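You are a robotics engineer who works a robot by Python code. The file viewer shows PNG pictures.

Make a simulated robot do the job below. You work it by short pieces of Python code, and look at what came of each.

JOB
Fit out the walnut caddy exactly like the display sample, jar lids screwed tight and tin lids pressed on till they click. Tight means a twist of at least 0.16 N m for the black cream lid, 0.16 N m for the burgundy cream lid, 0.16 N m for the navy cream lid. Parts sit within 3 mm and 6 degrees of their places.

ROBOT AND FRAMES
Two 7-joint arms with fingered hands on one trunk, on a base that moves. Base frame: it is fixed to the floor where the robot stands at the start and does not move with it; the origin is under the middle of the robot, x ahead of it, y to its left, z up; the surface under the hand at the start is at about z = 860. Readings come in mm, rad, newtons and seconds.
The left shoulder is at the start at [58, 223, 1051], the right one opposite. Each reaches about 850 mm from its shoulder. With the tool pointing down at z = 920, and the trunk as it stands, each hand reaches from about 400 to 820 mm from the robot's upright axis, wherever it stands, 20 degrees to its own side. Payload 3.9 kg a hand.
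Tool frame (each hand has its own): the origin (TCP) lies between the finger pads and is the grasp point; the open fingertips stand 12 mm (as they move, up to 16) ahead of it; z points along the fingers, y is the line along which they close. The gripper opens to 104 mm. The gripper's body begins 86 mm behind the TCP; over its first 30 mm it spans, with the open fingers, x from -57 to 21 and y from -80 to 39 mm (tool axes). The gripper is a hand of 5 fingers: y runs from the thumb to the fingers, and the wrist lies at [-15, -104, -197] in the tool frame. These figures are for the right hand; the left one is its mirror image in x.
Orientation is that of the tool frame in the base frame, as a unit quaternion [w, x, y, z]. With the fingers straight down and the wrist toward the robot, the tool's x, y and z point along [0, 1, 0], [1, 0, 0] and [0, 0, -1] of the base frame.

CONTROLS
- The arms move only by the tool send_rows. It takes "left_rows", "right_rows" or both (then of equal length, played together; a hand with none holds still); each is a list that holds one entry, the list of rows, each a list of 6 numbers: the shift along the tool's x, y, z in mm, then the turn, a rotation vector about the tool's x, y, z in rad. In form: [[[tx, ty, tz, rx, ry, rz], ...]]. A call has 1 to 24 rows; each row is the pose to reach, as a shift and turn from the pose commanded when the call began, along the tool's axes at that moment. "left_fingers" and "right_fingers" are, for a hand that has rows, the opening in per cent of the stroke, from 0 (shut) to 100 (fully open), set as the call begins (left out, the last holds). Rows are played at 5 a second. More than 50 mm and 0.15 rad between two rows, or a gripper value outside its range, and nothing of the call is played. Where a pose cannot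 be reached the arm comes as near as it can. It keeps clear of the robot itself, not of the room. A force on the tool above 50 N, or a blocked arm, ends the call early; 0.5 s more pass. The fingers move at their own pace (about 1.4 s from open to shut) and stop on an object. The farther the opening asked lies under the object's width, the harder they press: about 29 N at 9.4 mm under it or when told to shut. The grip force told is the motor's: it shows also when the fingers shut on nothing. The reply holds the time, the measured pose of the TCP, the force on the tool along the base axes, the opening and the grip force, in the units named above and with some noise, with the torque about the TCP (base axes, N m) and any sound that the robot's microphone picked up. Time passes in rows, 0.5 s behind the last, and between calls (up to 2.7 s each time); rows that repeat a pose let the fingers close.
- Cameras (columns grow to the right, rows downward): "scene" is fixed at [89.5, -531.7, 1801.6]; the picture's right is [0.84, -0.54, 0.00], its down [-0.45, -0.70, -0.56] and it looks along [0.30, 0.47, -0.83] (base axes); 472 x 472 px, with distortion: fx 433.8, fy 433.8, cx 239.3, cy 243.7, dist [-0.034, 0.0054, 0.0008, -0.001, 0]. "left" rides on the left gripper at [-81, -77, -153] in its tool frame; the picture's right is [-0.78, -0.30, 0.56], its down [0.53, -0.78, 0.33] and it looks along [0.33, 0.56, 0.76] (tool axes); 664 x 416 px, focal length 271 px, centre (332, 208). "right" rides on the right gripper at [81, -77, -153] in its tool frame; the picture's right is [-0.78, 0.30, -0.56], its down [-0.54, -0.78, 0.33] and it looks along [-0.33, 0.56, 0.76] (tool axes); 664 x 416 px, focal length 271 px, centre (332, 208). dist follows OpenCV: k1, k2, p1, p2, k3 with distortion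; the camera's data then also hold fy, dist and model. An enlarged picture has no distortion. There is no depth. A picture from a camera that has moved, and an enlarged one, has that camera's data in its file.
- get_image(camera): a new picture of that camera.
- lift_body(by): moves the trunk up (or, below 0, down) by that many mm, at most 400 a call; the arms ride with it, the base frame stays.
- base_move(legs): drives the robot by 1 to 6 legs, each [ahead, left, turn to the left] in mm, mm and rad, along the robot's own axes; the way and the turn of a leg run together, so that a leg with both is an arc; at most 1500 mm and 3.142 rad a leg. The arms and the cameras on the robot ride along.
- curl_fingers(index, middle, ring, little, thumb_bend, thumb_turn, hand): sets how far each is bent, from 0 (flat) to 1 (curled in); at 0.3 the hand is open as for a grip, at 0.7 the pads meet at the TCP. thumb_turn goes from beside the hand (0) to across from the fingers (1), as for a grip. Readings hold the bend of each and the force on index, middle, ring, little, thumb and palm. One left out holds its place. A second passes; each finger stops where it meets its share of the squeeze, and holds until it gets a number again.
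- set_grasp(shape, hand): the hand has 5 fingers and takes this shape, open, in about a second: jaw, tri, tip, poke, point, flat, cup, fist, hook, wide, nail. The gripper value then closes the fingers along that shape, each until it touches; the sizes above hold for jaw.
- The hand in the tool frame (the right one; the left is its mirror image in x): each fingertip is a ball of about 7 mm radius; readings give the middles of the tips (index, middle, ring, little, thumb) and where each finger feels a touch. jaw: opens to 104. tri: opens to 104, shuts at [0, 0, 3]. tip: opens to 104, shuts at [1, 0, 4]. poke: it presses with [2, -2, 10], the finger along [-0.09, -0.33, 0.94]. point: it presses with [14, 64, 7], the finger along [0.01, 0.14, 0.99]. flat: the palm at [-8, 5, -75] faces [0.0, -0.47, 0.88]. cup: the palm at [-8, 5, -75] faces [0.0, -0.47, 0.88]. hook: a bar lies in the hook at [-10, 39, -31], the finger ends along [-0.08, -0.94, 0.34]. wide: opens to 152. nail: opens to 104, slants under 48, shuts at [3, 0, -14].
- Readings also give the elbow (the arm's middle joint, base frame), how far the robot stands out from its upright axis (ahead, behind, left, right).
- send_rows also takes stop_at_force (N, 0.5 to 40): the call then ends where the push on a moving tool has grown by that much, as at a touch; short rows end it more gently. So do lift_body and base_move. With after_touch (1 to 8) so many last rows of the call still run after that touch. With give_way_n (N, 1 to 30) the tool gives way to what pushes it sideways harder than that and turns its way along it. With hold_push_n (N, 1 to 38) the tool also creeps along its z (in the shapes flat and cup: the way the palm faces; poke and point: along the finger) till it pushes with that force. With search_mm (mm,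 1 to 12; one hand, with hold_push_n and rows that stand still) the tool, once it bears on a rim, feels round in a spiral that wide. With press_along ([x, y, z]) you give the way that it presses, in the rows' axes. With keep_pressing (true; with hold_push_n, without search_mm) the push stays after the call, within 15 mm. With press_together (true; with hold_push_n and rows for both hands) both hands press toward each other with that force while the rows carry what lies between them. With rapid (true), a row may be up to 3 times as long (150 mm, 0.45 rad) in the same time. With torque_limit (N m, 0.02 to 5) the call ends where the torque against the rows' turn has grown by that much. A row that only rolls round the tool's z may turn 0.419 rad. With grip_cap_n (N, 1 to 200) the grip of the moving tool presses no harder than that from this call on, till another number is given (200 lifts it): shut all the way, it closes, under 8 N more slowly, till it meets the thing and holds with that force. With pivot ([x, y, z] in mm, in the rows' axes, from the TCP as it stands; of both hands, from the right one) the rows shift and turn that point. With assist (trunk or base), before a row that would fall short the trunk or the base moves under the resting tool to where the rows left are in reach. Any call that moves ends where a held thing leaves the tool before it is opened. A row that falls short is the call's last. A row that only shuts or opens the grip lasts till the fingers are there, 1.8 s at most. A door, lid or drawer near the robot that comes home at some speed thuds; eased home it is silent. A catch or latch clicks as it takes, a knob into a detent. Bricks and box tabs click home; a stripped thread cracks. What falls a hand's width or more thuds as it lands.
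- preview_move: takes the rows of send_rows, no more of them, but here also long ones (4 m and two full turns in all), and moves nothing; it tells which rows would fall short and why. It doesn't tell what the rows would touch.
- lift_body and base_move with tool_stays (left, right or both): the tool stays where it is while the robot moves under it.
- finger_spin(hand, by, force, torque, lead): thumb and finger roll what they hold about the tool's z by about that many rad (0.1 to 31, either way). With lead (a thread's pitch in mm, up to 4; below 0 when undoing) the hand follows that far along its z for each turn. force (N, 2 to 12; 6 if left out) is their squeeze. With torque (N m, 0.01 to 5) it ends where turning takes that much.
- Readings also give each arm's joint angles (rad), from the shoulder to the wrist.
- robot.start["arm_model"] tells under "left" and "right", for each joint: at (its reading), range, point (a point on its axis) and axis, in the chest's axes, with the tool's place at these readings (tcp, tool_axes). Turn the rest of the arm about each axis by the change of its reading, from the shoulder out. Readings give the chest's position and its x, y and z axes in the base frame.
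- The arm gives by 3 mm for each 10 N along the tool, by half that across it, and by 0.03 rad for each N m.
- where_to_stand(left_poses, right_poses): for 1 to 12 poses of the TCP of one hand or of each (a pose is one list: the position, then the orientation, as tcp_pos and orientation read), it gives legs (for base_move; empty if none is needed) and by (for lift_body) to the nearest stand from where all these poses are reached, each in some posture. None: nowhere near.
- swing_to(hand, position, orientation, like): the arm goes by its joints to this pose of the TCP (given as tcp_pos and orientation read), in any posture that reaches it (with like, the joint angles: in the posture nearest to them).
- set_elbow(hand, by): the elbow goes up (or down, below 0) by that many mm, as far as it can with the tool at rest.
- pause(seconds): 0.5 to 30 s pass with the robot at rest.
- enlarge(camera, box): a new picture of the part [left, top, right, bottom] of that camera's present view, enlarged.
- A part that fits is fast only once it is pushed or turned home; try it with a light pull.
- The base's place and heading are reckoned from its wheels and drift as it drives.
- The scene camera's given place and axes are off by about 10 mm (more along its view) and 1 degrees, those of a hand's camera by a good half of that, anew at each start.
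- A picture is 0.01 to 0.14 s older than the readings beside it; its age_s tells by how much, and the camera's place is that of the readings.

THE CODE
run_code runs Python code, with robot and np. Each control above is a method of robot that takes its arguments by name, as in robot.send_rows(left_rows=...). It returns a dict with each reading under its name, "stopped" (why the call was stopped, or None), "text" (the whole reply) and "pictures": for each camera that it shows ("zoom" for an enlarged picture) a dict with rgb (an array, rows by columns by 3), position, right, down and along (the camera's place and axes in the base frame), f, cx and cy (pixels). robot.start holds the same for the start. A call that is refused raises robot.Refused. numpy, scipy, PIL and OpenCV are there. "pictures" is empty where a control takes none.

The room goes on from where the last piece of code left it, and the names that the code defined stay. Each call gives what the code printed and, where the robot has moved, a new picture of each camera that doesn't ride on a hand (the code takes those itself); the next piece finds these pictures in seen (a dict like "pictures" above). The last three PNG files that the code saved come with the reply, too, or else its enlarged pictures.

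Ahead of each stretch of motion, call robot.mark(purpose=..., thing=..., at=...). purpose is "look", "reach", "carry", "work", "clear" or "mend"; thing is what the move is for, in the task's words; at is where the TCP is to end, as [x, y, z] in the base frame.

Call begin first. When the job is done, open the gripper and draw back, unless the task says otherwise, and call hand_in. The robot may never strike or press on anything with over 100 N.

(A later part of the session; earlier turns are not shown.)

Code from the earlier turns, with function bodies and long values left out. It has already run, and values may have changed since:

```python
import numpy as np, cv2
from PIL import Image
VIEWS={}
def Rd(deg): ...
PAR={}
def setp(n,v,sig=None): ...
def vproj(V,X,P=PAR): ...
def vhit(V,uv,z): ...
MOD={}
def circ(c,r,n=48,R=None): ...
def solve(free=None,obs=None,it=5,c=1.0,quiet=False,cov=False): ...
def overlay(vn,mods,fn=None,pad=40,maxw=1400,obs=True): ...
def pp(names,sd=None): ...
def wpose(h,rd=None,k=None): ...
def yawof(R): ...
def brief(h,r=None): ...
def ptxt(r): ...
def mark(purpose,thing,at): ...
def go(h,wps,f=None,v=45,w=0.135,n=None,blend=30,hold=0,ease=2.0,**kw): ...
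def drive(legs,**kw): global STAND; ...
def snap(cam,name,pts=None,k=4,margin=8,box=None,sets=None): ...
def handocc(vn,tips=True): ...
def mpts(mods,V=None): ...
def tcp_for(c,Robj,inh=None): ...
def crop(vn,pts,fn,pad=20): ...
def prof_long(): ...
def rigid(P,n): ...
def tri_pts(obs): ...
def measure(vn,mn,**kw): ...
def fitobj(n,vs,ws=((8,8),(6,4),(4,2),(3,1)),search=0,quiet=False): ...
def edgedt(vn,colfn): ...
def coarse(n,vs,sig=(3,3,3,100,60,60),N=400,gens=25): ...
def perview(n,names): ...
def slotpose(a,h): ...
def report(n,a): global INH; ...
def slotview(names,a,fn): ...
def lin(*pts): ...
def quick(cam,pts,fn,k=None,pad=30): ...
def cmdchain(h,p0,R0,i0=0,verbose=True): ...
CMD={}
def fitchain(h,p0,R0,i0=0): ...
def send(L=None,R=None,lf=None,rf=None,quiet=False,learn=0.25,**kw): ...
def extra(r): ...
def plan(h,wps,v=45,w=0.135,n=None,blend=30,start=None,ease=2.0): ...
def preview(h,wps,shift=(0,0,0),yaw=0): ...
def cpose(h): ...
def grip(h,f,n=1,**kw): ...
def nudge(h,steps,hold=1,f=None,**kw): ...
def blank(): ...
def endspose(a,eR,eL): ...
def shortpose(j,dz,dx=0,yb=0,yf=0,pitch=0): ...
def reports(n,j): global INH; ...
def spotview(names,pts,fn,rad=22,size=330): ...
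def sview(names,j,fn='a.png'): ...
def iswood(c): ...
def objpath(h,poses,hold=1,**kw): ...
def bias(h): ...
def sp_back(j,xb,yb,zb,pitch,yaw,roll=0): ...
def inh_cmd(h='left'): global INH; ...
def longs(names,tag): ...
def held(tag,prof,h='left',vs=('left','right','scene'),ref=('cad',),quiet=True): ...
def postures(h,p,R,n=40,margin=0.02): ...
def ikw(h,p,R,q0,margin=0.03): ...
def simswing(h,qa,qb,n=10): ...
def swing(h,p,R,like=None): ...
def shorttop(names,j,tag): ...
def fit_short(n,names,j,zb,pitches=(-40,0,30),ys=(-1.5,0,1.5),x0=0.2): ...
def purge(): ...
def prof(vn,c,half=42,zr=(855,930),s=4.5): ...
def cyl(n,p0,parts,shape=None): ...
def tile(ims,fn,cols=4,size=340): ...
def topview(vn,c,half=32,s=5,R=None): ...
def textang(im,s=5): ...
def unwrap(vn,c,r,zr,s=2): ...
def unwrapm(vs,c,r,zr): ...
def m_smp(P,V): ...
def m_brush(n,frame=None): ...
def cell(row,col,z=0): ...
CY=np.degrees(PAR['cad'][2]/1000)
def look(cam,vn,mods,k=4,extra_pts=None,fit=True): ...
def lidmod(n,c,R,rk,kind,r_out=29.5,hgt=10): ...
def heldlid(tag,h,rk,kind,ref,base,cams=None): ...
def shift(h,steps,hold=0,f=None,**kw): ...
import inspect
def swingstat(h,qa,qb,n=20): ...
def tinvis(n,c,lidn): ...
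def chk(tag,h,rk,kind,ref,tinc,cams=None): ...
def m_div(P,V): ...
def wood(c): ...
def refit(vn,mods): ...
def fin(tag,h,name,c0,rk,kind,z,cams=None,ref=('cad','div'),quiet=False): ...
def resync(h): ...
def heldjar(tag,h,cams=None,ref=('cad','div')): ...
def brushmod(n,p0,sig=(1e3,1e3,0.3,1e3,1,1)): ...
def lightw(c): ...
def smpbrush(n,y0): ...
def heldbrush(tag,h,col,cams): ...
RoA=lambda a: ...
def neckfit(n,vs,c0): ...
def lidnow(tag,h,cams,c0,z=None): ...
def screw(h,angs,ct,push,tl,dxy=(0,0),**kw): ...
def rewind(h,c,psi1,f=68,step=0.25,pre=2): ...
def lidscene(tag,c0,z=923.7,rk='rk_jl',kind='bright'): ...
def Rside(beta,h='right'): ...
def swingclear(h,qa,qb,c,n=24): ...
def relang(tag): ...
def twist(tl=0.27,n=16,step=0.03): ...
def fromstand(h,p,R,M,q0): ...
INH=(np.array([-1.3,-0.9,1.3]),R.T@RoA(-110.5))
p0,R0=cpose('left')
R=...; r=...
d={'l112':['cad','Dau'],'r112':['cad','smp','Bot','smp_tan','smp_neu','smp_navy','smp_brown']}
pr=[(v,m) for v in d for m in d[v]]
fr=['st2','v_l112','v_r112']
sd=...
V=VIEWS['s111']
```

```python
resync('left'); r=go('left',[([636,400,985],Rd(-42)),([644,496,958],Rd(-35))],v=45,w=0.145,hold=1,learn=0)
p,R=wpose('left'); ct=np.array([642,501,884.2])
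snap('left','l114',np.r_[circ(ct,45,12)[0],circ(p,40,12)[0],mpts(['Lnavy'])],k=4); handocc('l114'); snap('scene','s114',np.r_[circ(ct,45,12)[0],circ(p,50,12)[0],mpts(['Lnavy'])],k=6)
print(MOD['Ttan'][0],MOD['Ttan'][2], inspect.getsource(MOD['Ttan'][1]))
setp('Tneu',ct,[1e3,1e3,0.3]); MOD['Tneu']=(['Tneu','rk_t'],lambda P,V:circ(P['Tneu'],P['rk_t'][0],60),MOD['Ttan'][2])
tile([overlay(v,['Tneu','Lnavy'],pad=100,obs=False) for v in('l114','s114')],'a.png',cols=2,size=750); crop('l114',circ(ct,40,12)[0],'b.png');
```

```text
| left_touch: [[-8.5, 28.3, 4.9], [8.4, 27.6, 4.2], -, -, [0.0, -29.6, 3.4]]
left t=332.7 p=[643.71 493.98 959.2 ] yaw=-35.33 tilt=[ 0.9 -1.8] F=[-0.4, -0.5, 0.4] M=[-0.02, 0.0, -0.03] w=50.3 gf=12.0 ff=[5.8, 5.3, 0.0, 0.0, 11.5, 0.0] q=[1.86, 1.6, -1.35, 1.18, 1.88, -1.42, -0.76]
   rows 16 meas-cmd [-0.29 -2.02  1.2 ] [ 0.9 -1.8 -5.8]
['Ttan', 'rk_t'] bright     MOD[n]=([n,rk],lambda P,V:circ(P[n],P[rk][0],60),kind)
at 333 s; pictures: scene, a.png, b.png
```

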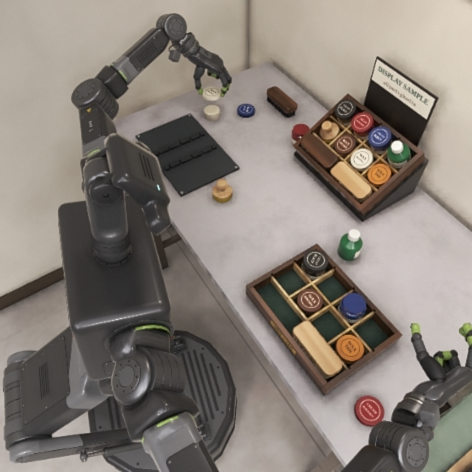

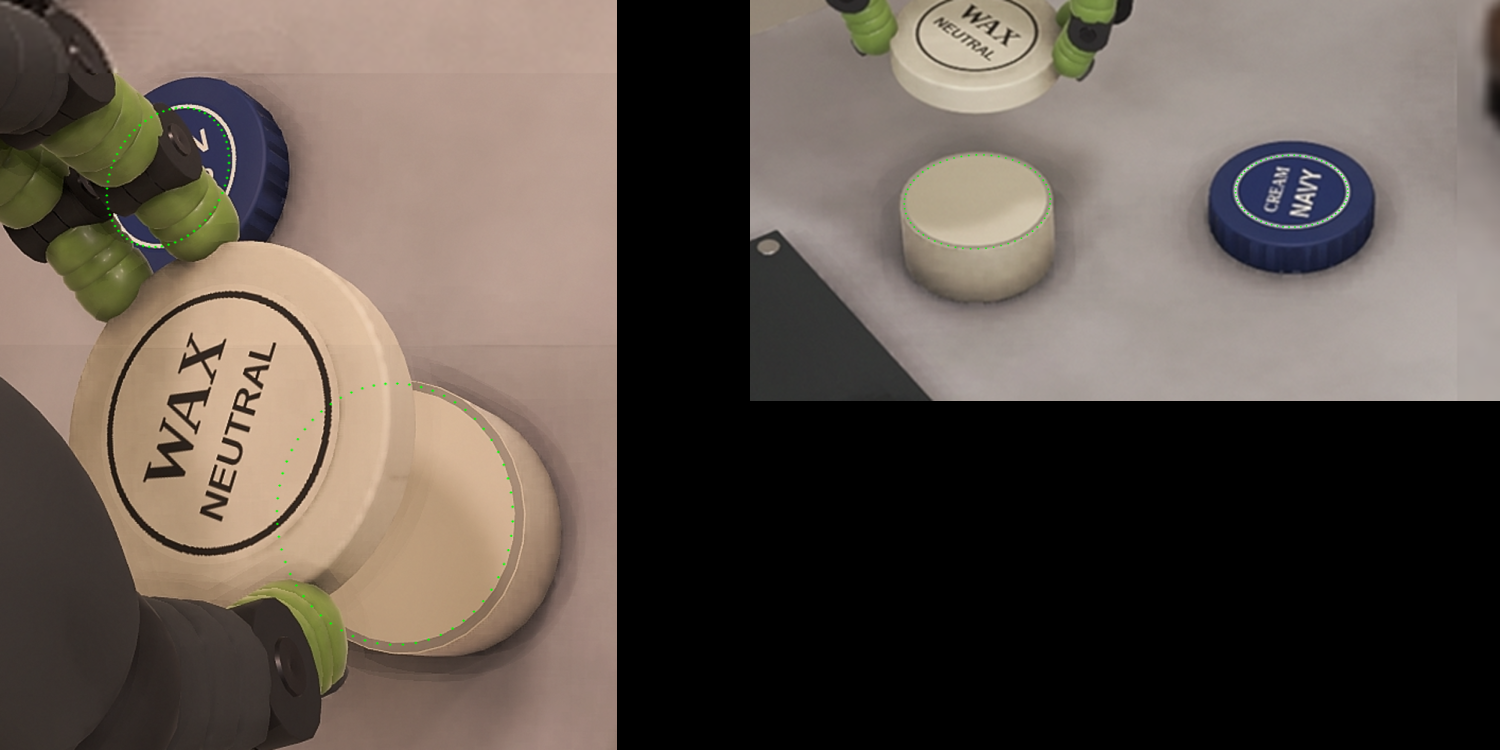

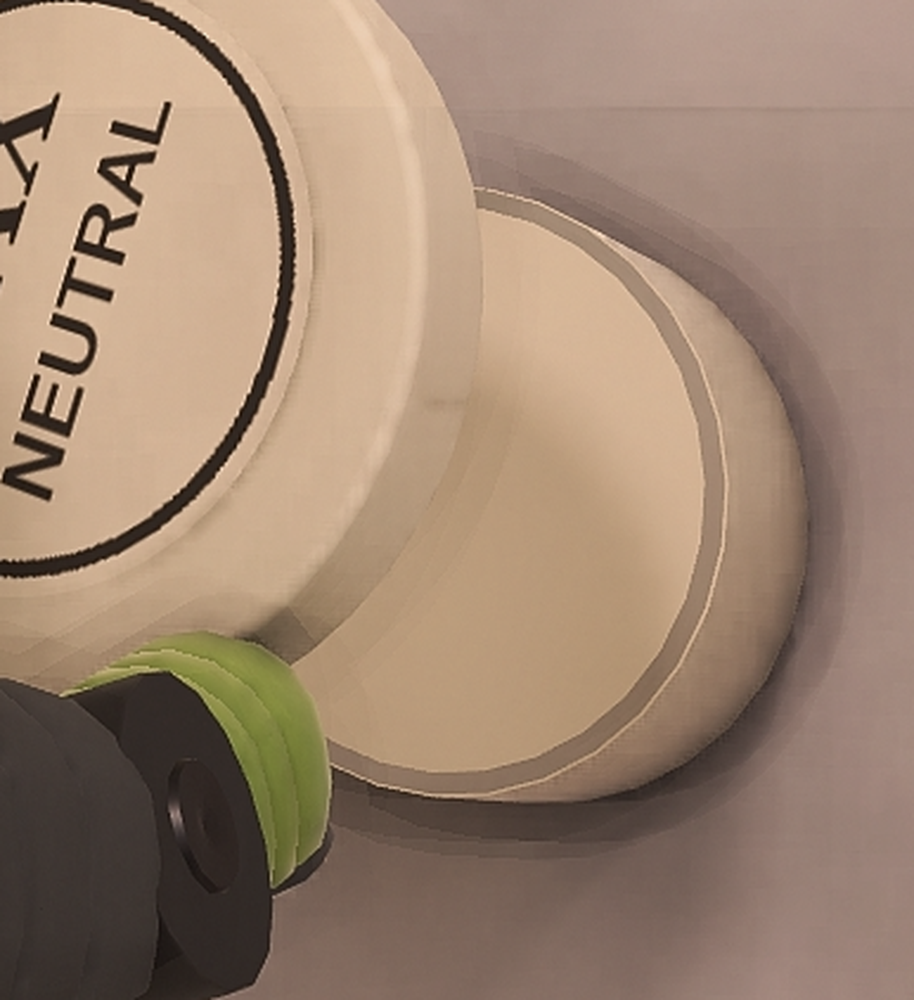

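```python
MOD['Tneu']=(MOD['Tneu'][0],MOD['Tneu'][1],'dark')
def occlid(vn,c,r=31,h=11):
    V=VIEWS[vn]; uv=vproj(V,np.r_[circ(c,r,40)[0],circ(c-[0,0,h],r,40)[0]]); m=np.zeros(V['mask'].shape,np.uint8); cv2.fillConvexPoly(m,cv2.convexHull(uv.astype(np.int32)),1); return m>0
cl=p+R@INH[0]; lidmod('HL114',cl,None,'rk_tl','dark'); V=VIEWS['l114']; o0=V['occ'].copy(); o1=o0|occlid('l114',cl)
pr=[('l114','Tneu'),('s114','Tneu'),('l114','HL114'),('s114','HL114'),('l114','Lnavy')]; fr=['Tneu','HL114','v_l114']
for i,(w,c) in enumerate(((12,6),(7,3),(4,1.5),(4,1))):
    for v,m in pr:
        V['occ']=o0 if m=='HL114' else o1
        measure(v,m,w=w if v[0]=='l' else min(w,5),search=15 if i==0 and m=='HL114' else 0)
    sd=solve(free=fr,obs=pr,it=6,c=c,quiet=i<3)
pp(fr,sd); print(R.T@(PAR['HL114'][:3]-p))
tile([overlay(v,['Tneu','HL114'],pad=60) for v in('l114','s114')],'a.png',cols=2,size=750)
```

```text
l114/Tneu n29 m0.71; s114/Tneu n53 m1.56; l114/HL114 n51 m0.20; s114/HL114 n60 m0.16; l114/Lnavy n17 m0.07
Tneu [642.54 501.83 884.52] +-[0.14 0.14 0.18]
HL114 [643.32 495.91 956.34   5.66  -8.83] +-[0.13 0.14 0.15 4.66 4.32]
v_l114 [ 1.08  0.61  0.3   0.97 -0.18  0.11] +-[0.21 0.26 0.26 0.9  0.75 0.89]
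[ 1.344 -1.436  2.857]
at 333 s; pictures: a.png
```

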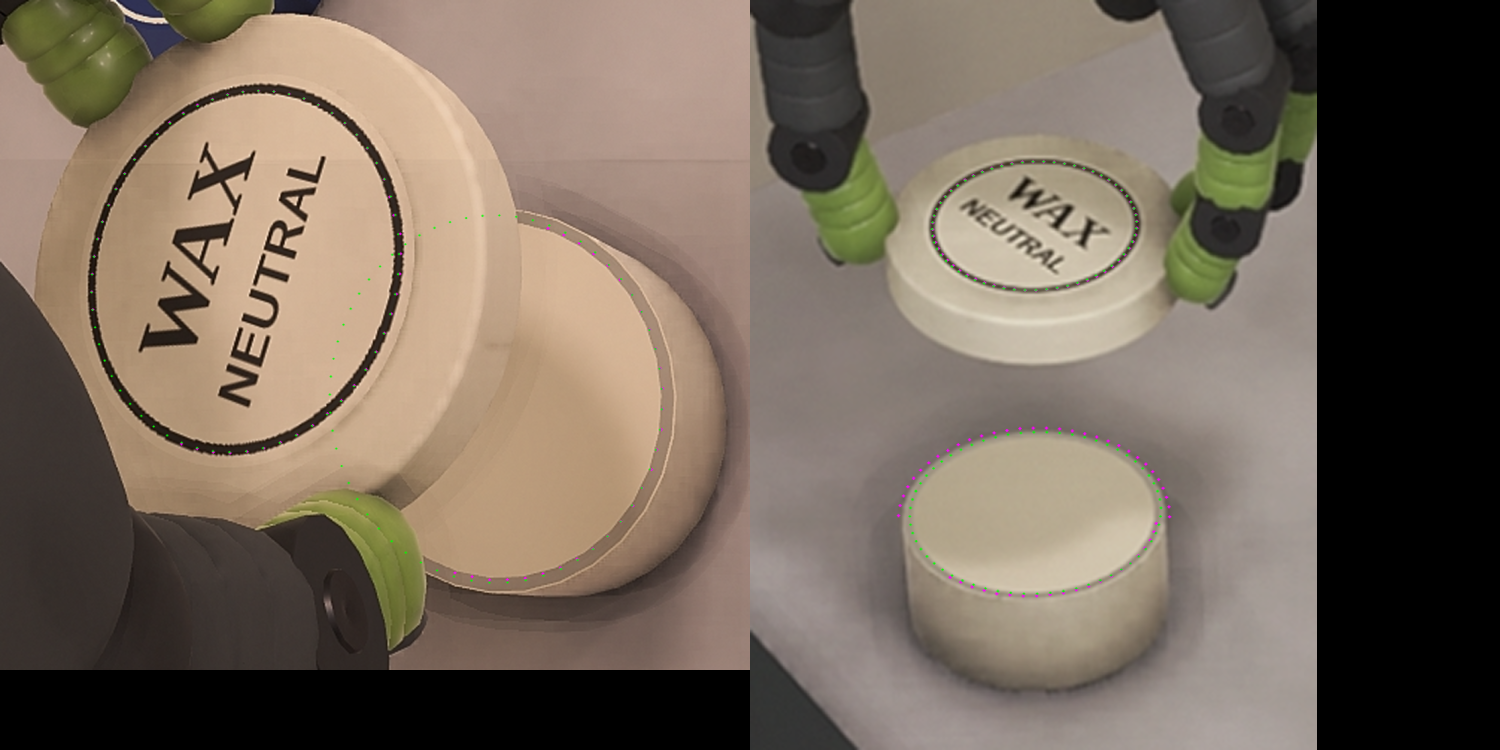

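```python
L=PAR['HL114']; tn=np.array([642.1,501.8,884.3]); d=tn+[0,0,11.8]-L[:3]
r=shift('left',lin((np.r_[d[:2],d[2]*0.45,-3,5,0],2),(np.r_[d[:2],d[2]*0.85,-4,7,0],2),(np.r_[d,-4,7,0],2)),hold=1)
p,R=wpose('left'); INH=(np.array([1.34,-1.44,2.86]),INH[1]); cl=p+R@INH[0]
snap('left','l115',np.r_[circ(tn,45,12)[0],circ(p,40,12)[0],mpts(['Lnavy'])],k=4); handocc('l115'); snap('scene','s115',np.r_[circ(tn,45,12)[0],circ(p,50,12)[0]],k=6)
PAR['v_l115']=PAR['v_l114'].copy()
lidmod('HL115',cl,None,'rk_tl','dark'); sd=fitobj('HL115',['l115','s115'],search=12); pp(['HL115'],sd); print(R.T@(PAR['HL115'][:3]-p),PAR['HL115'][:2]-tn[:2])
PAR['Cneu'][:]=tn[:2]; tinvis('TV115',tn[:2],None)
tile([overlay(v,['TV115','HL115'],pad=60) for v in('l115','s115')],'a.png',cols=2,size=750)
```

```text
| left_touch: [[-6.9, 28.1, 4.8], [6.6, 27.8, 4.0], -, -, [-0.7, -29.3, 3.4]]
left t=334.4 p=[641.23 501.79 897.1 ] yaw=-34.92 tilt=[-8.1  2.6] F=[0.1, 0.2, 0.3] M=[-0.03, -0.02, -0.02] w=50.6 gf=12.5 ff=[5.8, 5.8, 0.0, 0.0, 11.4, 0.0] q=[1.74, 1.64, -1.46, 1.2, 2.0, -1.24, -0.85]
   rows 7 meas-cmd [-1.55 -0.1  -0.66] [-4.1 -4.4  1.4]
l115/HL115 n51 m0.23; s115/HL115 n60 m0.21
HL115 [641.42 502.22 894.88  -6.19   6.65] +-[0.08 0.04 0.12 4.65 3.55]
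[ 0.469 -0.097  2.219] [-0.682  0.415]
at 334 s; pictures: scene, a.png
```

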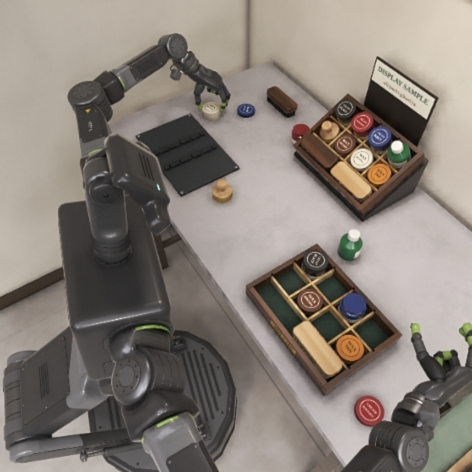

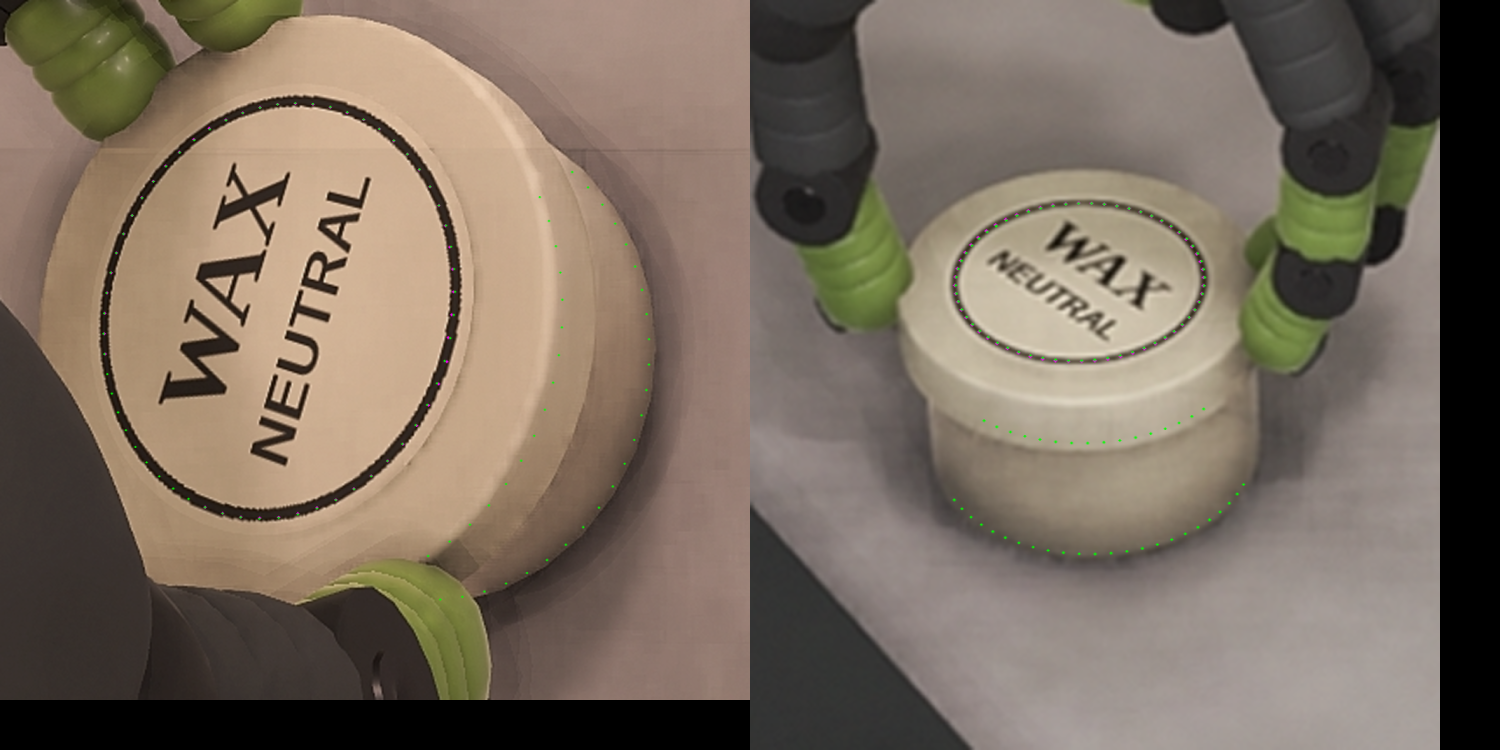

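```python
mark('work','neutral wax tin lid',cpose('left')[0]+[0,0,-12])
r=shift('left',lin(([0.7,-0.4,-0.5,4,-4,0],1),([0.7,-0.4,-9,5,-5,0],3)),hold=1,stop_at_force=3)
def neuchk(tag):
    p,R=wpose('left'); cl=p+R@INH[0]
    snap('left','l'+tag,np.r_[circ(tn,45,12)[0],circ(p,40,12)[0]],k=4); handocc('l'+tag); snap('scene','s'+tag,np.r_[circ(tn,45,12)[0],circ(p,50,12)[0]],k=6)
    PAR['v_l'+tag]=PAR['v_l114'].copy(); n='HL'+tag
    lidmod(n,cl,None,'rk_tl','dark'); sd=fitobj(n,['l'+tag,'s'+tag],search=15); pp([n],sd); print(R.T@(PAR[n][:3]-p),PAR[n][:2]-tn[:2],'text',textang(topview('l'+tag,PAR[n][:3])))
    tile([overlay(v+tag,['TV115',n],pad=60) for v in('l','s')],'a.png',cols=2,size=750); return n
n=neuchk('116')
```

```text
| left_touch: [[-8.1, 28.1, 4.8], [6.2, 27.9, 4.2], -, -, [0.8, -30.2, 2.9]]
left t=335.6 p=[642.53 501.19 890.8 ] yaw=-34.92 tilt=[-8.1  2.6] F=[-0.2, 0.2, 2.6] M=[0.0, 0.0, -0.01] w=50.7 gf=12.1 ff=[5.8, 6.0, 0.0, 0.0, 11.7, 0.0] q=[1.72, 1.64, -1.47, 1.2, 2.02, -1.22, -0.86]
   rows 5 meas-cmd [-0.95 -0.3   2.04] [-9.1  0.5  1.4]
l116/HL116 n47 m0.48; s116/HL116 n60 m1.09
HL116 [643.24 500.82 889.11  -7.03  16.12] +-[0.1  0.05 0.15 5.14 4.07]
[0.118 0.787 1.692] [ 1.141 -0.978] text 13.0
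at 336 s; pictures: scene, a.png
```

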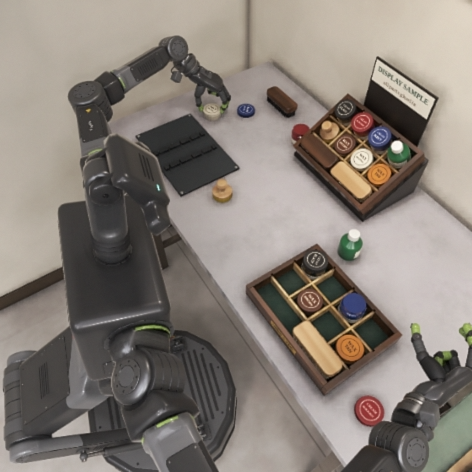

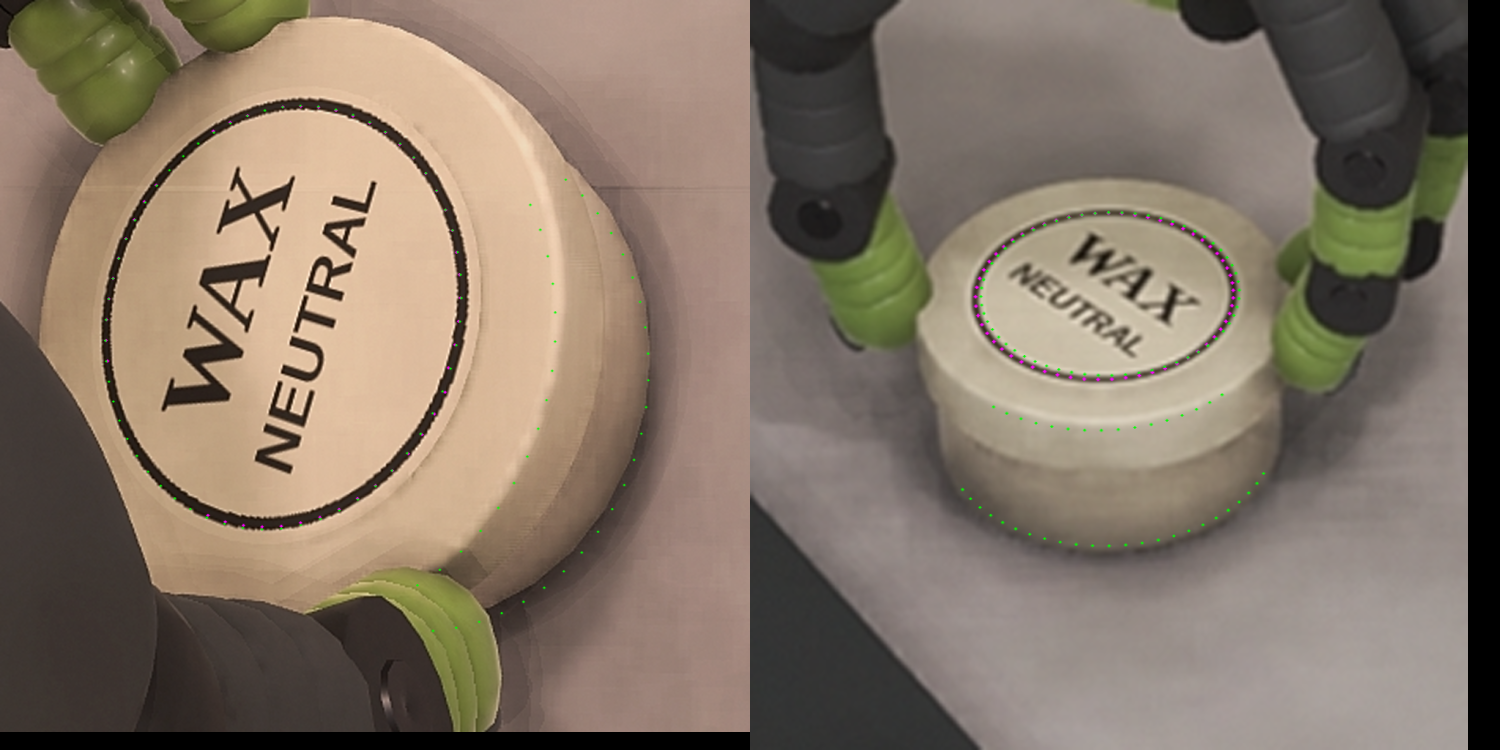

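```python
r=send(L=[CMD['left']]*6,lf=0,hold_push_n=20,grip_cap_n=22)
INH=(np.array([0.3,-0.3,-1.5]),INH[1]); n=neuchk('117')
```

```text
| left_mean force: [0.22, 1.43, 13.05]
  | left_touch: [[-8.7, 27.9, 3.0], [8.2, 27.5, 3.3], -, -, [-0.3, -30.3, 2.0]]
  | heard: snap
left t=337.5 p=[643.33 501.39 884.5 ] yaw=-35.02 tilt=[-6.1 -9.9] F=[-0.7, 0.8, 16.4] M=[-0.04, -0.06, 0.03] w=48.0 gf=22.1 ff=[11.6, 11.2, 0.0, 0.0, 23.3, 0.1] q=[1.7, 1.64, -1.48, 1.2, 2.04, -1.18, -0.88]
   rows 6 meas-cmd [-0.15 -0.1  -4.26] [ -7.1 -12.   -0.4]
l117/HL117 n40 m0.18; s117/HL117 n60 m1.89
HL117 [644.47 502.33 886.35   8.14  -5.51] +-[0.11 0.05 0.16 5.73 4.14]
[ 1.431  0.414 -1.842] [2.375 0.531] text 12.0
at 337 s; pictures: scene, a.png
```

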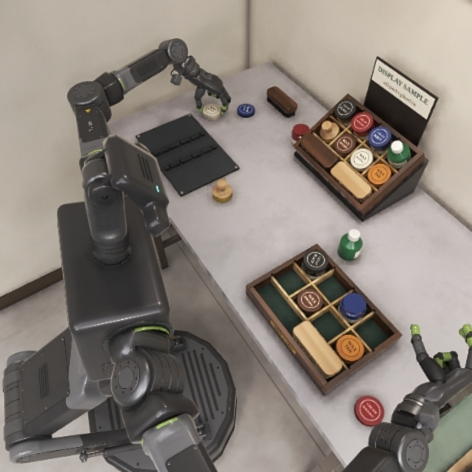

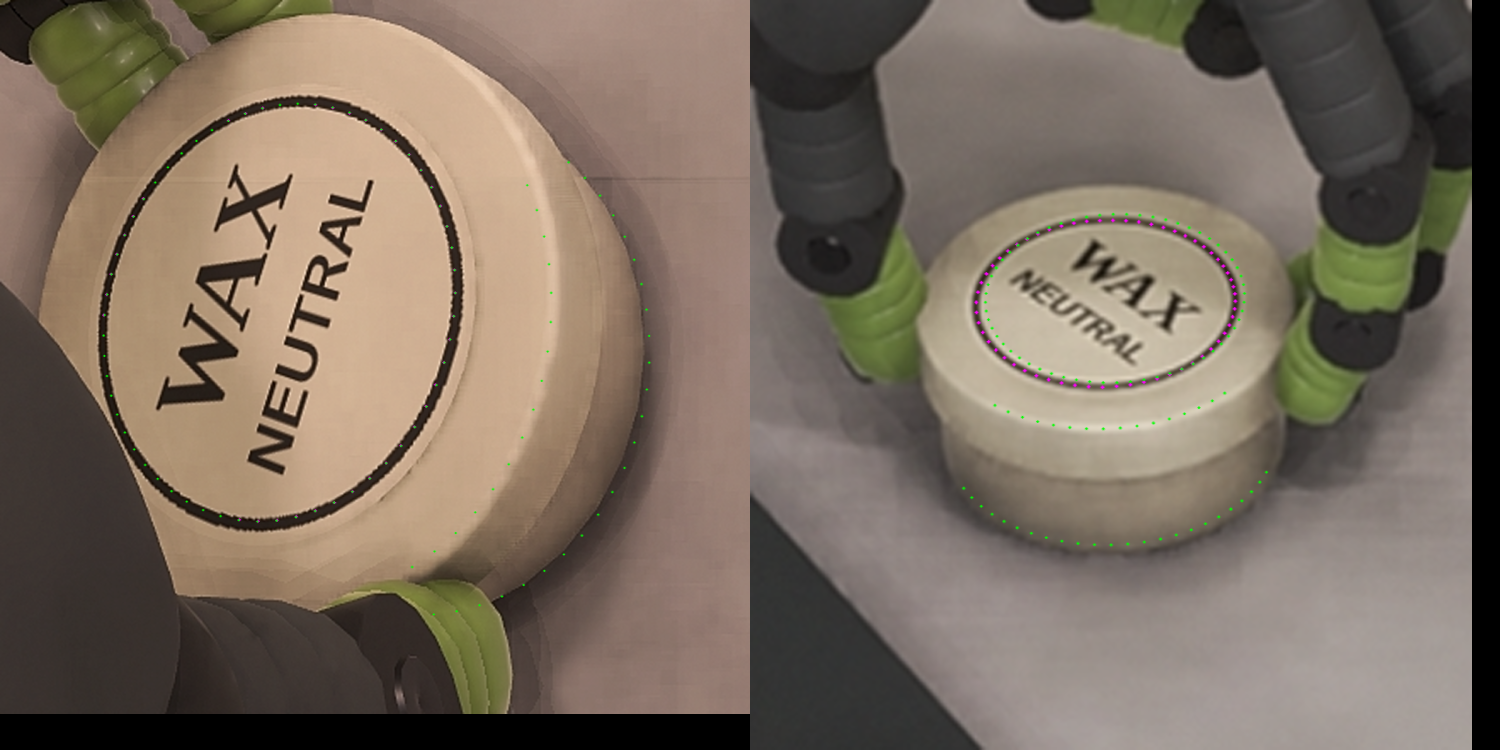

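```python
p,R=wpose('left'); c=np.array([643.4,501.7,885.9]); INH=(R.T@(c-p),R.T@RoA(12.3))
CMD['left']=(CMD['left'][0]-[0,0,4.5],CMD['left'][1])
tgt=cell(1,2); ph,Rh=tcp_for([tgt[0],tgt[1],905+25.5],RoA(CY))
w1=tcp_for([c[0]-3,c[1]-10,975],RoA(11)); w2=tcp_for([tgt[0]+2,tgt[1]+25,975],RoA(CY))
print(ph,yawof(Rh)); t_=ptxt(preview('left',[w1,w2,(ph,Rh),(ph-[0,0,26],Rh),(ph+[0,0,60],Rh),([700,230,1000],Rd(0)),([811.5,247.8,960],Rd(10)),([811.5,247.8,905],Rd(10))])); print(t_)
if t_.startswith('every'):
    mark('carry','neutral wax tin',ph-[0,0,23])
    r=go('left',[w1,w2,(ph,Rh)],hold=1,v=47,blend=40,ease=2.5,learn=0)
    def tinchk(tag,cams=('left','scene'),z=None):
        p,R=wpose('left'); c=p+R@INH[0] if z is None else np.r_[tgt[:2],z]; vs=[]
        for cam in cams:
            vn=cam[0]+tag
            if cam=='scene': snap(cam,vn,circ(c,45,12)[0],k=6)
            else: snap(cam,vn,np.r_[mpts(['cad']),circ(c,40,12)[0]],k=4); handocc(vn); refit(vn,['cad','div'])
            vs.append(vn)
        n='HL'+tag; lidmod(n,c,None,'rk_tl','dark'); fitobj(n,vs,search=15)
        print(n,PAR[n].round(2),'in tool',(R.T@(PAR[n][:3]-p)).round(2),'offset',(PAR[n][:2]-tgt[:2]).round(2),'text',textang(topview(vs[0],PAR[n][:3])))
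        tile([overlay(v,[n],pad=220) for v in vs],'a.png',cols=2,size=750); return n
    n=tinchk('118')
```

```text
[ 475.095 -294.496  929.1  ] -46.48123022248983
every row is in reach
  | left_touch: [[-7.6, 28.1, 4.1], [7.5, 27.9, 2.5], -, -, [-0.4, -30.3, 1.7]]
left t=343.1 p=[ 473.41 -293.12  927.9 ] yaw=-46.77 tilt=[-10.8 -10.7] F=[-0.5, 0.1, -0.8] M=[-0.01, 0.0, 0.0] w=46.9 gf=22.5 ff=[11.7, 11.1, 0.0, 0.1, 22.2, 0.0] q=[1.88, 0.02, -1.5, 1.71, 1.12, -1.35, 1.19]
   rows 23 meas-cmd [-1.69  1.37 -1.2 ] [-2.8 -2.3 -5.1]
l118 [ 0.2  1.  -0.3  1.3 -0.4  0.1] ['cad n101 m0.22', 'div n61 m1.52']
l118/HL118 n40 m0.36; s118/HL118 n60 m0.36
HL118 [ 473.26 -292.76  930.51   30.74    0.75] in tool [ 0.13 -0.32 -2.61] offset [-1.96  1.44] text 0.0
at 343 s; pictures: scene, a.png
```

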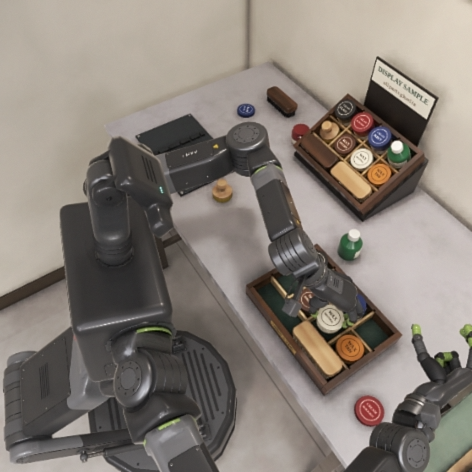

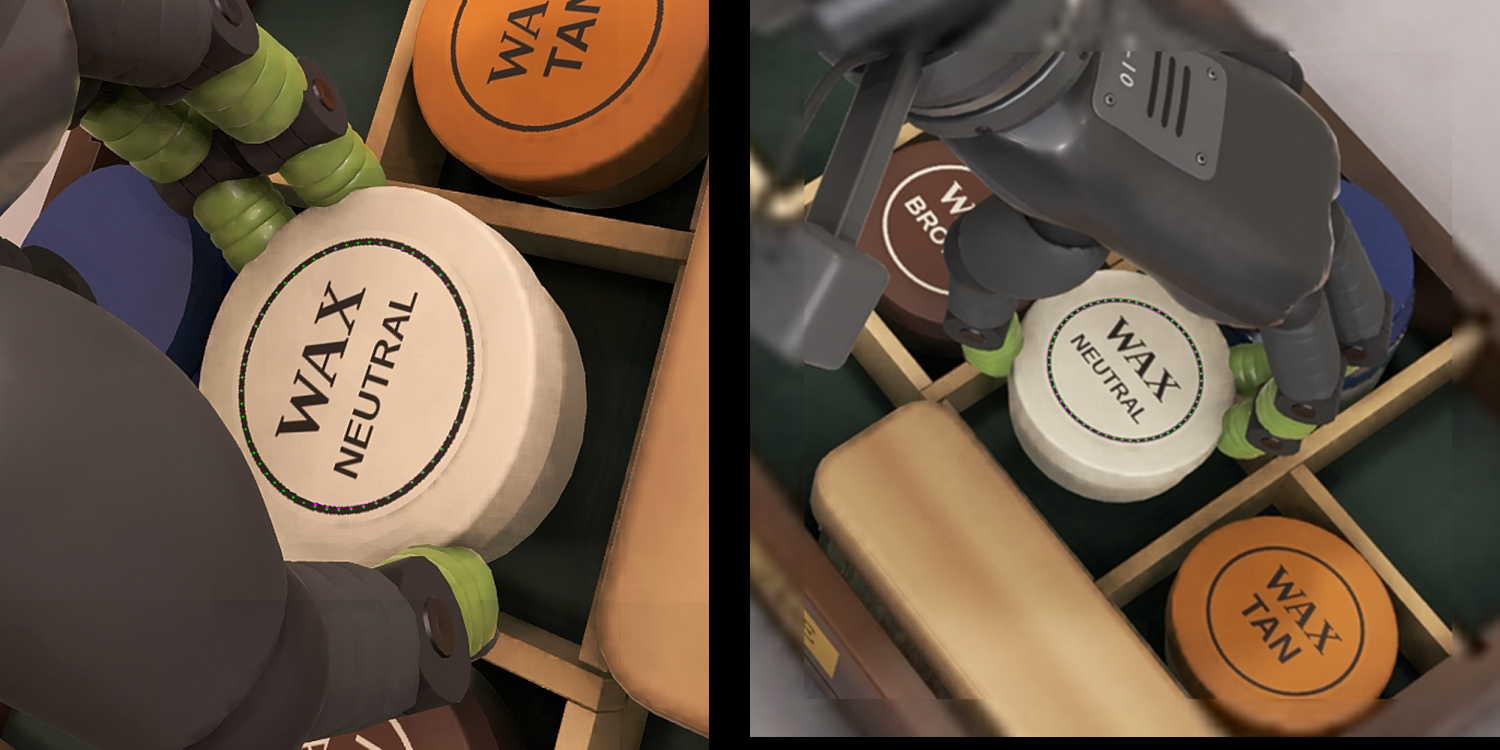

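```python
r=shift('left',lin(([1.8,-1.3,-8,-15,0,8],2),([1.8,-1.3,-22,-24,0,14],3)),hold=1,stop_at_force=2.5)
n=tinchk('119')
```

```text
| left_touch: [[-8.0, 27.7, 4.4], [7.3, 28.4, 3.6], -, -, [-0.6, -29.9, 1.6]]
left t=344.5 p=[ 473.7  -295.92  905.3 ] yaw=-46.04 tilt=[-30.1  -5.6] F=[-0.5, -0.2, -1.2] M=[-0.02, 0.02, -0.01] w=46.9 gf=21.8 ff=[11.7, 10.9, 0.0, 0.0, 22.1, 0.0] q=[1.83, 0.03, -1.53, 1.73, 1.06, -1.32, 1.23]
   rows 6 meas-cmd [-3.19 -0.13 -1.8 ] [ 1.8  3.  -6.6]
l119 [0.2 0.5 0.8 1.3 0.3 0.7] ['cad n81 m0.35', 'div n52 m0.94']
l119/HL119 n42 m0.35; s119/HL119 n60 m0.42
HL119 [ 474.68 -294.31  908.65   16.98    5.29] in tool [ 1.77 -0.39 -3.39] offset [-0.54 -0.1 ] text 0.0
at 345 s; pictures: scene, a.png
```

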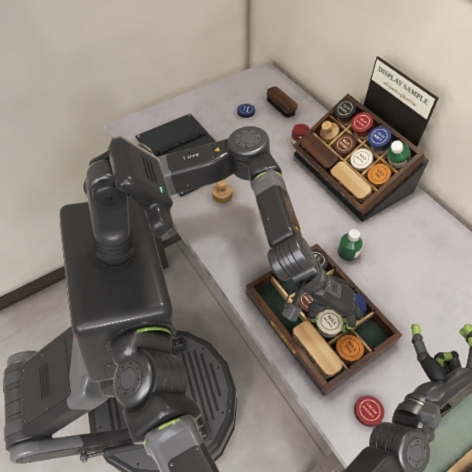

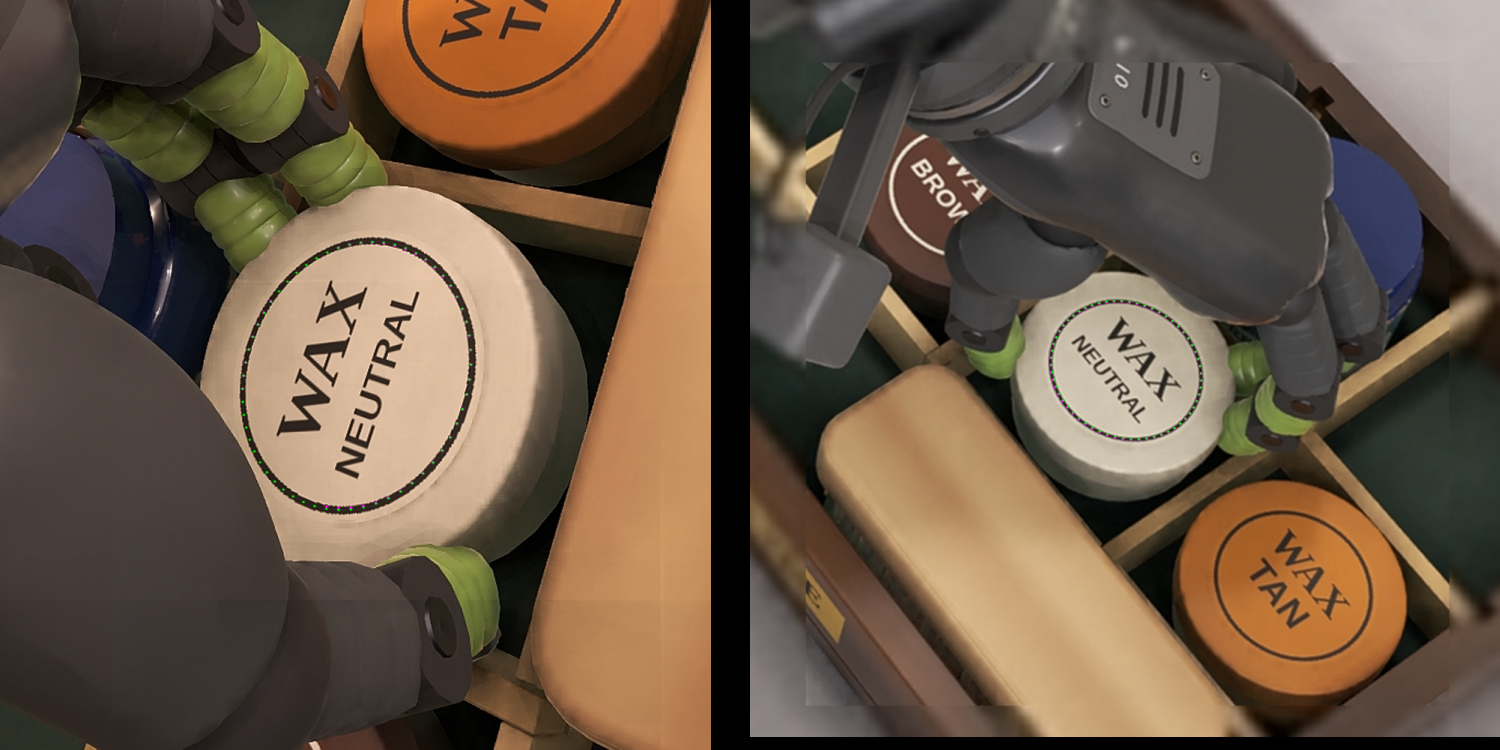

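```python
mark('clear','neutral wax tin',cpose('left')[0]+[0,0,1])
r=shift('left',lin(([0.3,-0.2,0.3],1)),hold=3,f=58)
n=tinchk('120',z=899.6)
```

```text
left t=346.5 p=[ 473.9  -295.92  905.7 ] yaw=-46.04 tilt=[-30.1  -5.6] F=[-0.1, -0.8, 0.0] M=[-0.01, -0.04, 0.0] w=60.1 gf=0.0 ff=[0.0, 0.0, 0.1, 0.0, 0.0, 0.0] q=[1.83, 0.03, -1.53, 1.73, 1.06, -1.32, 1.23]
   rows 4 meas-cmd [-3.29  0.07 -1.7 ] [ 1.8  3.  -6.6]
l120 [ 0.2  0.5  0.8  1.  -0.3  0.7] ['cad n81 m0.24', 'div n51 m1.20']
l120/HL120 n53 m0.40; s120/HL120 n60 m0.25
HL120 [ 475.49 -292.8   899.8     6.44   11.72] in tool [ 3.4  -1.29  5.81] offset [0.27 1.4 ] text 0.0
at 347 s; pictures: scene, a.png
```

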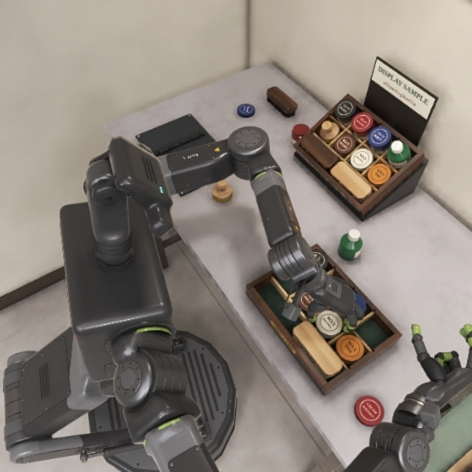

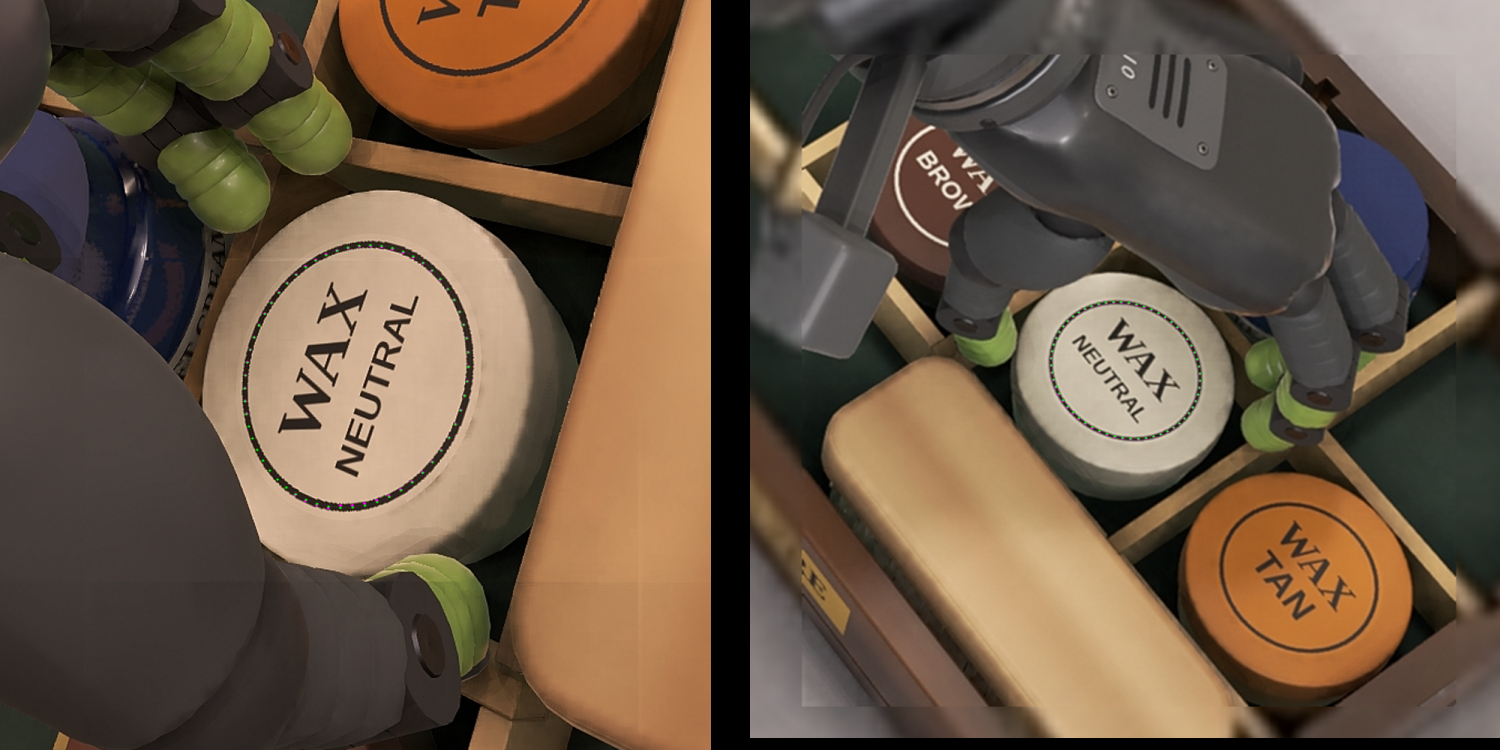

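```python
purge()
def chain(h,poses,M,q0):
    q=np.array(q0); out=[]; last=None
    for nm,p_,ps in poses:
        if last is not None:
            for t in np.linspace(0,1,7)[1:-1]: q,e=fromstand(h,np.array(last[0])*(1-t)+t*np.array(p_),Rd(last[1]*(1-t)+t*ps),M,q)
        q,e=fromstand(h,p_,Rd(ps),M,q); last=(p_,ps); out.append('%s %s%s'%(nm,q.round(1).tolist(),'' if e<2e-3 else ' !%.3f'%e))
    print(M); print('   '+'\n   '.join(out))
SP=np.array([580.,10])
for F in ((15,-230,0),(25,-260,0),(20,-200,-10)):
    chain('left',[('brush',[410,-193,914],1),('dau',[488,186,905],0),('daucell',[473,-156,920],-10),('Lburg',[432,-483,872],-60),('a',[*SP,915],85),('end',[*SP,912],-135),('cell',[543,-224,923],31),('bot',[658,-156,935],55),('botcell',[545,-362,948],-108)],F,[2.0,0,-1.6,1.9,1.3,-1.4,1.5])
p0,R0=cpose('left')
print(ptxt(preview('left',[(p0+[0,0,60],R0),([760,260,1010],Rd(-5)),([811.5,247.8,960],Rd(-5)),([811.5,247.8,905],Rd(-5)),([790,255,960],Rd(0)),([640,150,965],Rd(40)),([*SP,940],Rd(76)),([*SP,905],Rd(76))])))
Rs_,cs_=rigid(PAR,'smp'); print([(cs_+Rs_@[a,b,0]).round(0) for a in(-107.8,107.8) for b in(-147.3,147.3)])
```

```text
(15, -230, 0)
   brush [2.1, 0.4, -1.7, 2.3, 1.2, -1.6, 1.9]
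   dau [2.1, 1.5, -1.8, 2.0, 1.3, -1.1, 0.5]
   daucell [2.1, 0.7, -1.7, 2.2, 1.2, -1.3, 1.4]
   Lburg [1.9, -0.2, -1.7, 1.5, 1.3, -0.9, 0.7]
   a [2.0, 0.5, -1.9, 1.5, 1.4, -1.9, 2.3]
   end [1.8, 0.5, -1.6, 0.7, 2.2, -1.9, -2.0]
   cell [2.3, 0.1, -2.0, 1.6, 1.5, -1.4, 2.0]
   bot [2.2, 0.0, -2.1, 1.0, 1.6, -1.5, 1.9]
   botcell [1.9, -0.0, -1.5, 0.9, 2.2, -1.3, -1.0]
(25, -260, 0)
   brush [2.1, 0.6, -1.7, 2.4, 1.2, -1.6, 1.9]
   dau [2.1, 1.6, -1.8, 1.9, 1.4, -1.1, 0.4]
   daucell [2.1, 0.8, -1.7, 2.2, 1.2, -1.3, 1.4]
   Lburg [1.9, -0.1, -1.7, 1.6, 1.3, -0.9, 0.8]
   a [2.0, 0.6, -1.9, 1.5, 1.4, -1.9, 2.3]
   end [1.9, 0.6, -1.7, 0.8, 2.2, -1.9, -2.0]
   cell [2.3, 0.2, -2.0, 1.8, 1.5, -1.4, 2.0]
   bot [2.2, 0.1, -2.1, 1.2, 1.5, -1.5, 1.9]
   botcell [1.9, 0.1, -1.5, 1.0, 2.2, -1.3, -1.0]
(20, -200, -10)
   brush [2.1, 0.5, -1.7, 2.4, 1.3, -1.7, 2.0]
   dau [2.0, 1.8, -1.6, 2.2, 1.3, -1.2, 0.6]
   daucell [2.0, 0.8, -1.6, 2.3, 1.1, -1.5, 1.5]
   Lburg [1.8, -0.0, -1.6, 1.5, 1.2, -1.0, 0.8]
   a [2.1, 0.7, -1.9, 1.6, 1.5, -2.0, 2.5]
   end [1.9, 0.8, -1.8, 1.1, 2.3, -1.8, -1.8]
   cell [2.3, 0.2, -2.1, 1.8, 1.5, -1.5, 2.1]
   bot [2.2, 0.2, -2.2, 1.2, 1.6, -1.6, 2.0]
   botcell [1.9, 0.2, -1.6, 1.1, 2.2, -1.2, -0.8]
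every row is in reach
[array([741., -96., 914.]), array([740., 199., 913.]), array([ 928.,  -95., 1022.]), array([ 927.,  200., 1022.])]
at 347 s; pictures: scene
```

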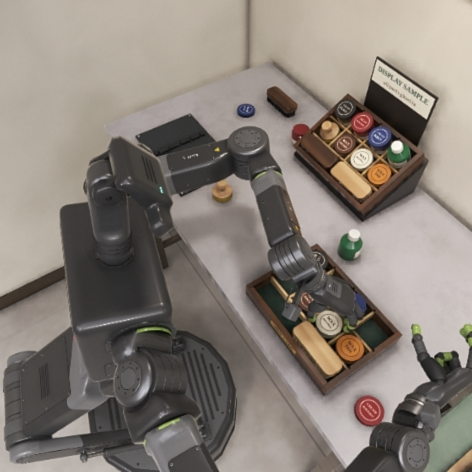

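```python
resync('left'); p0,R0=cpose('left'); cj=PAR['Jburg'].copy(); Rg=Rd(-3); pg=np.r_[cj+1.0*Rg[:2,1],906]
mark('reach','burgundy cream jar',pg)
r=go('left',[(p0+[0,0,75],R0),([735,250,1015],Rd(-5)),(pg+[-8,4,75],Rg),(pg+[0,1,30],Rg)],f=62,v=47,blend=40,hold=1,learn=0)
look('left','l121',['Jburg','smp'],k=4)
p,R=wpose('left'); print(R.T@(np.r_[cj,907.9]-p))
overlay('l121',['Jburg'],'a.png',pad=450)
Image.fromarray(cv2.resize(unwrapm(['l121'],PAR['Jburg'],28.3,(861,897)),None,fx=2,fy=2)).save('b.png')
```

```text
left t=351.4 p=[813.15 251.38 934.6 ] yaw=-2.80 tilt=[0.1 2.8] F=[-0.4, 0.0, 0.7] M=[0.0, 0.02, -0.01] w=62.7 gf=0.0 ff=[0.0, 0.1, 0.0, 0.0, 0.0, 0.1] q=[1.77, 1.04, -1.39, 1.3, 1.24, -1.2, 0.48]
   rows 20 meas-cmd [ 0.64  2.63 -1.4 ] [0.1 2.8 3.6]
l121 [-0.1  1.1  0.   1.9  0.1  1.8] ['Jburg n84 m0.65', 'smp n70 m0.42']
[-3.645 -1.398 26.704]
at 351 s; pictures: scene, a.png, b.png
```

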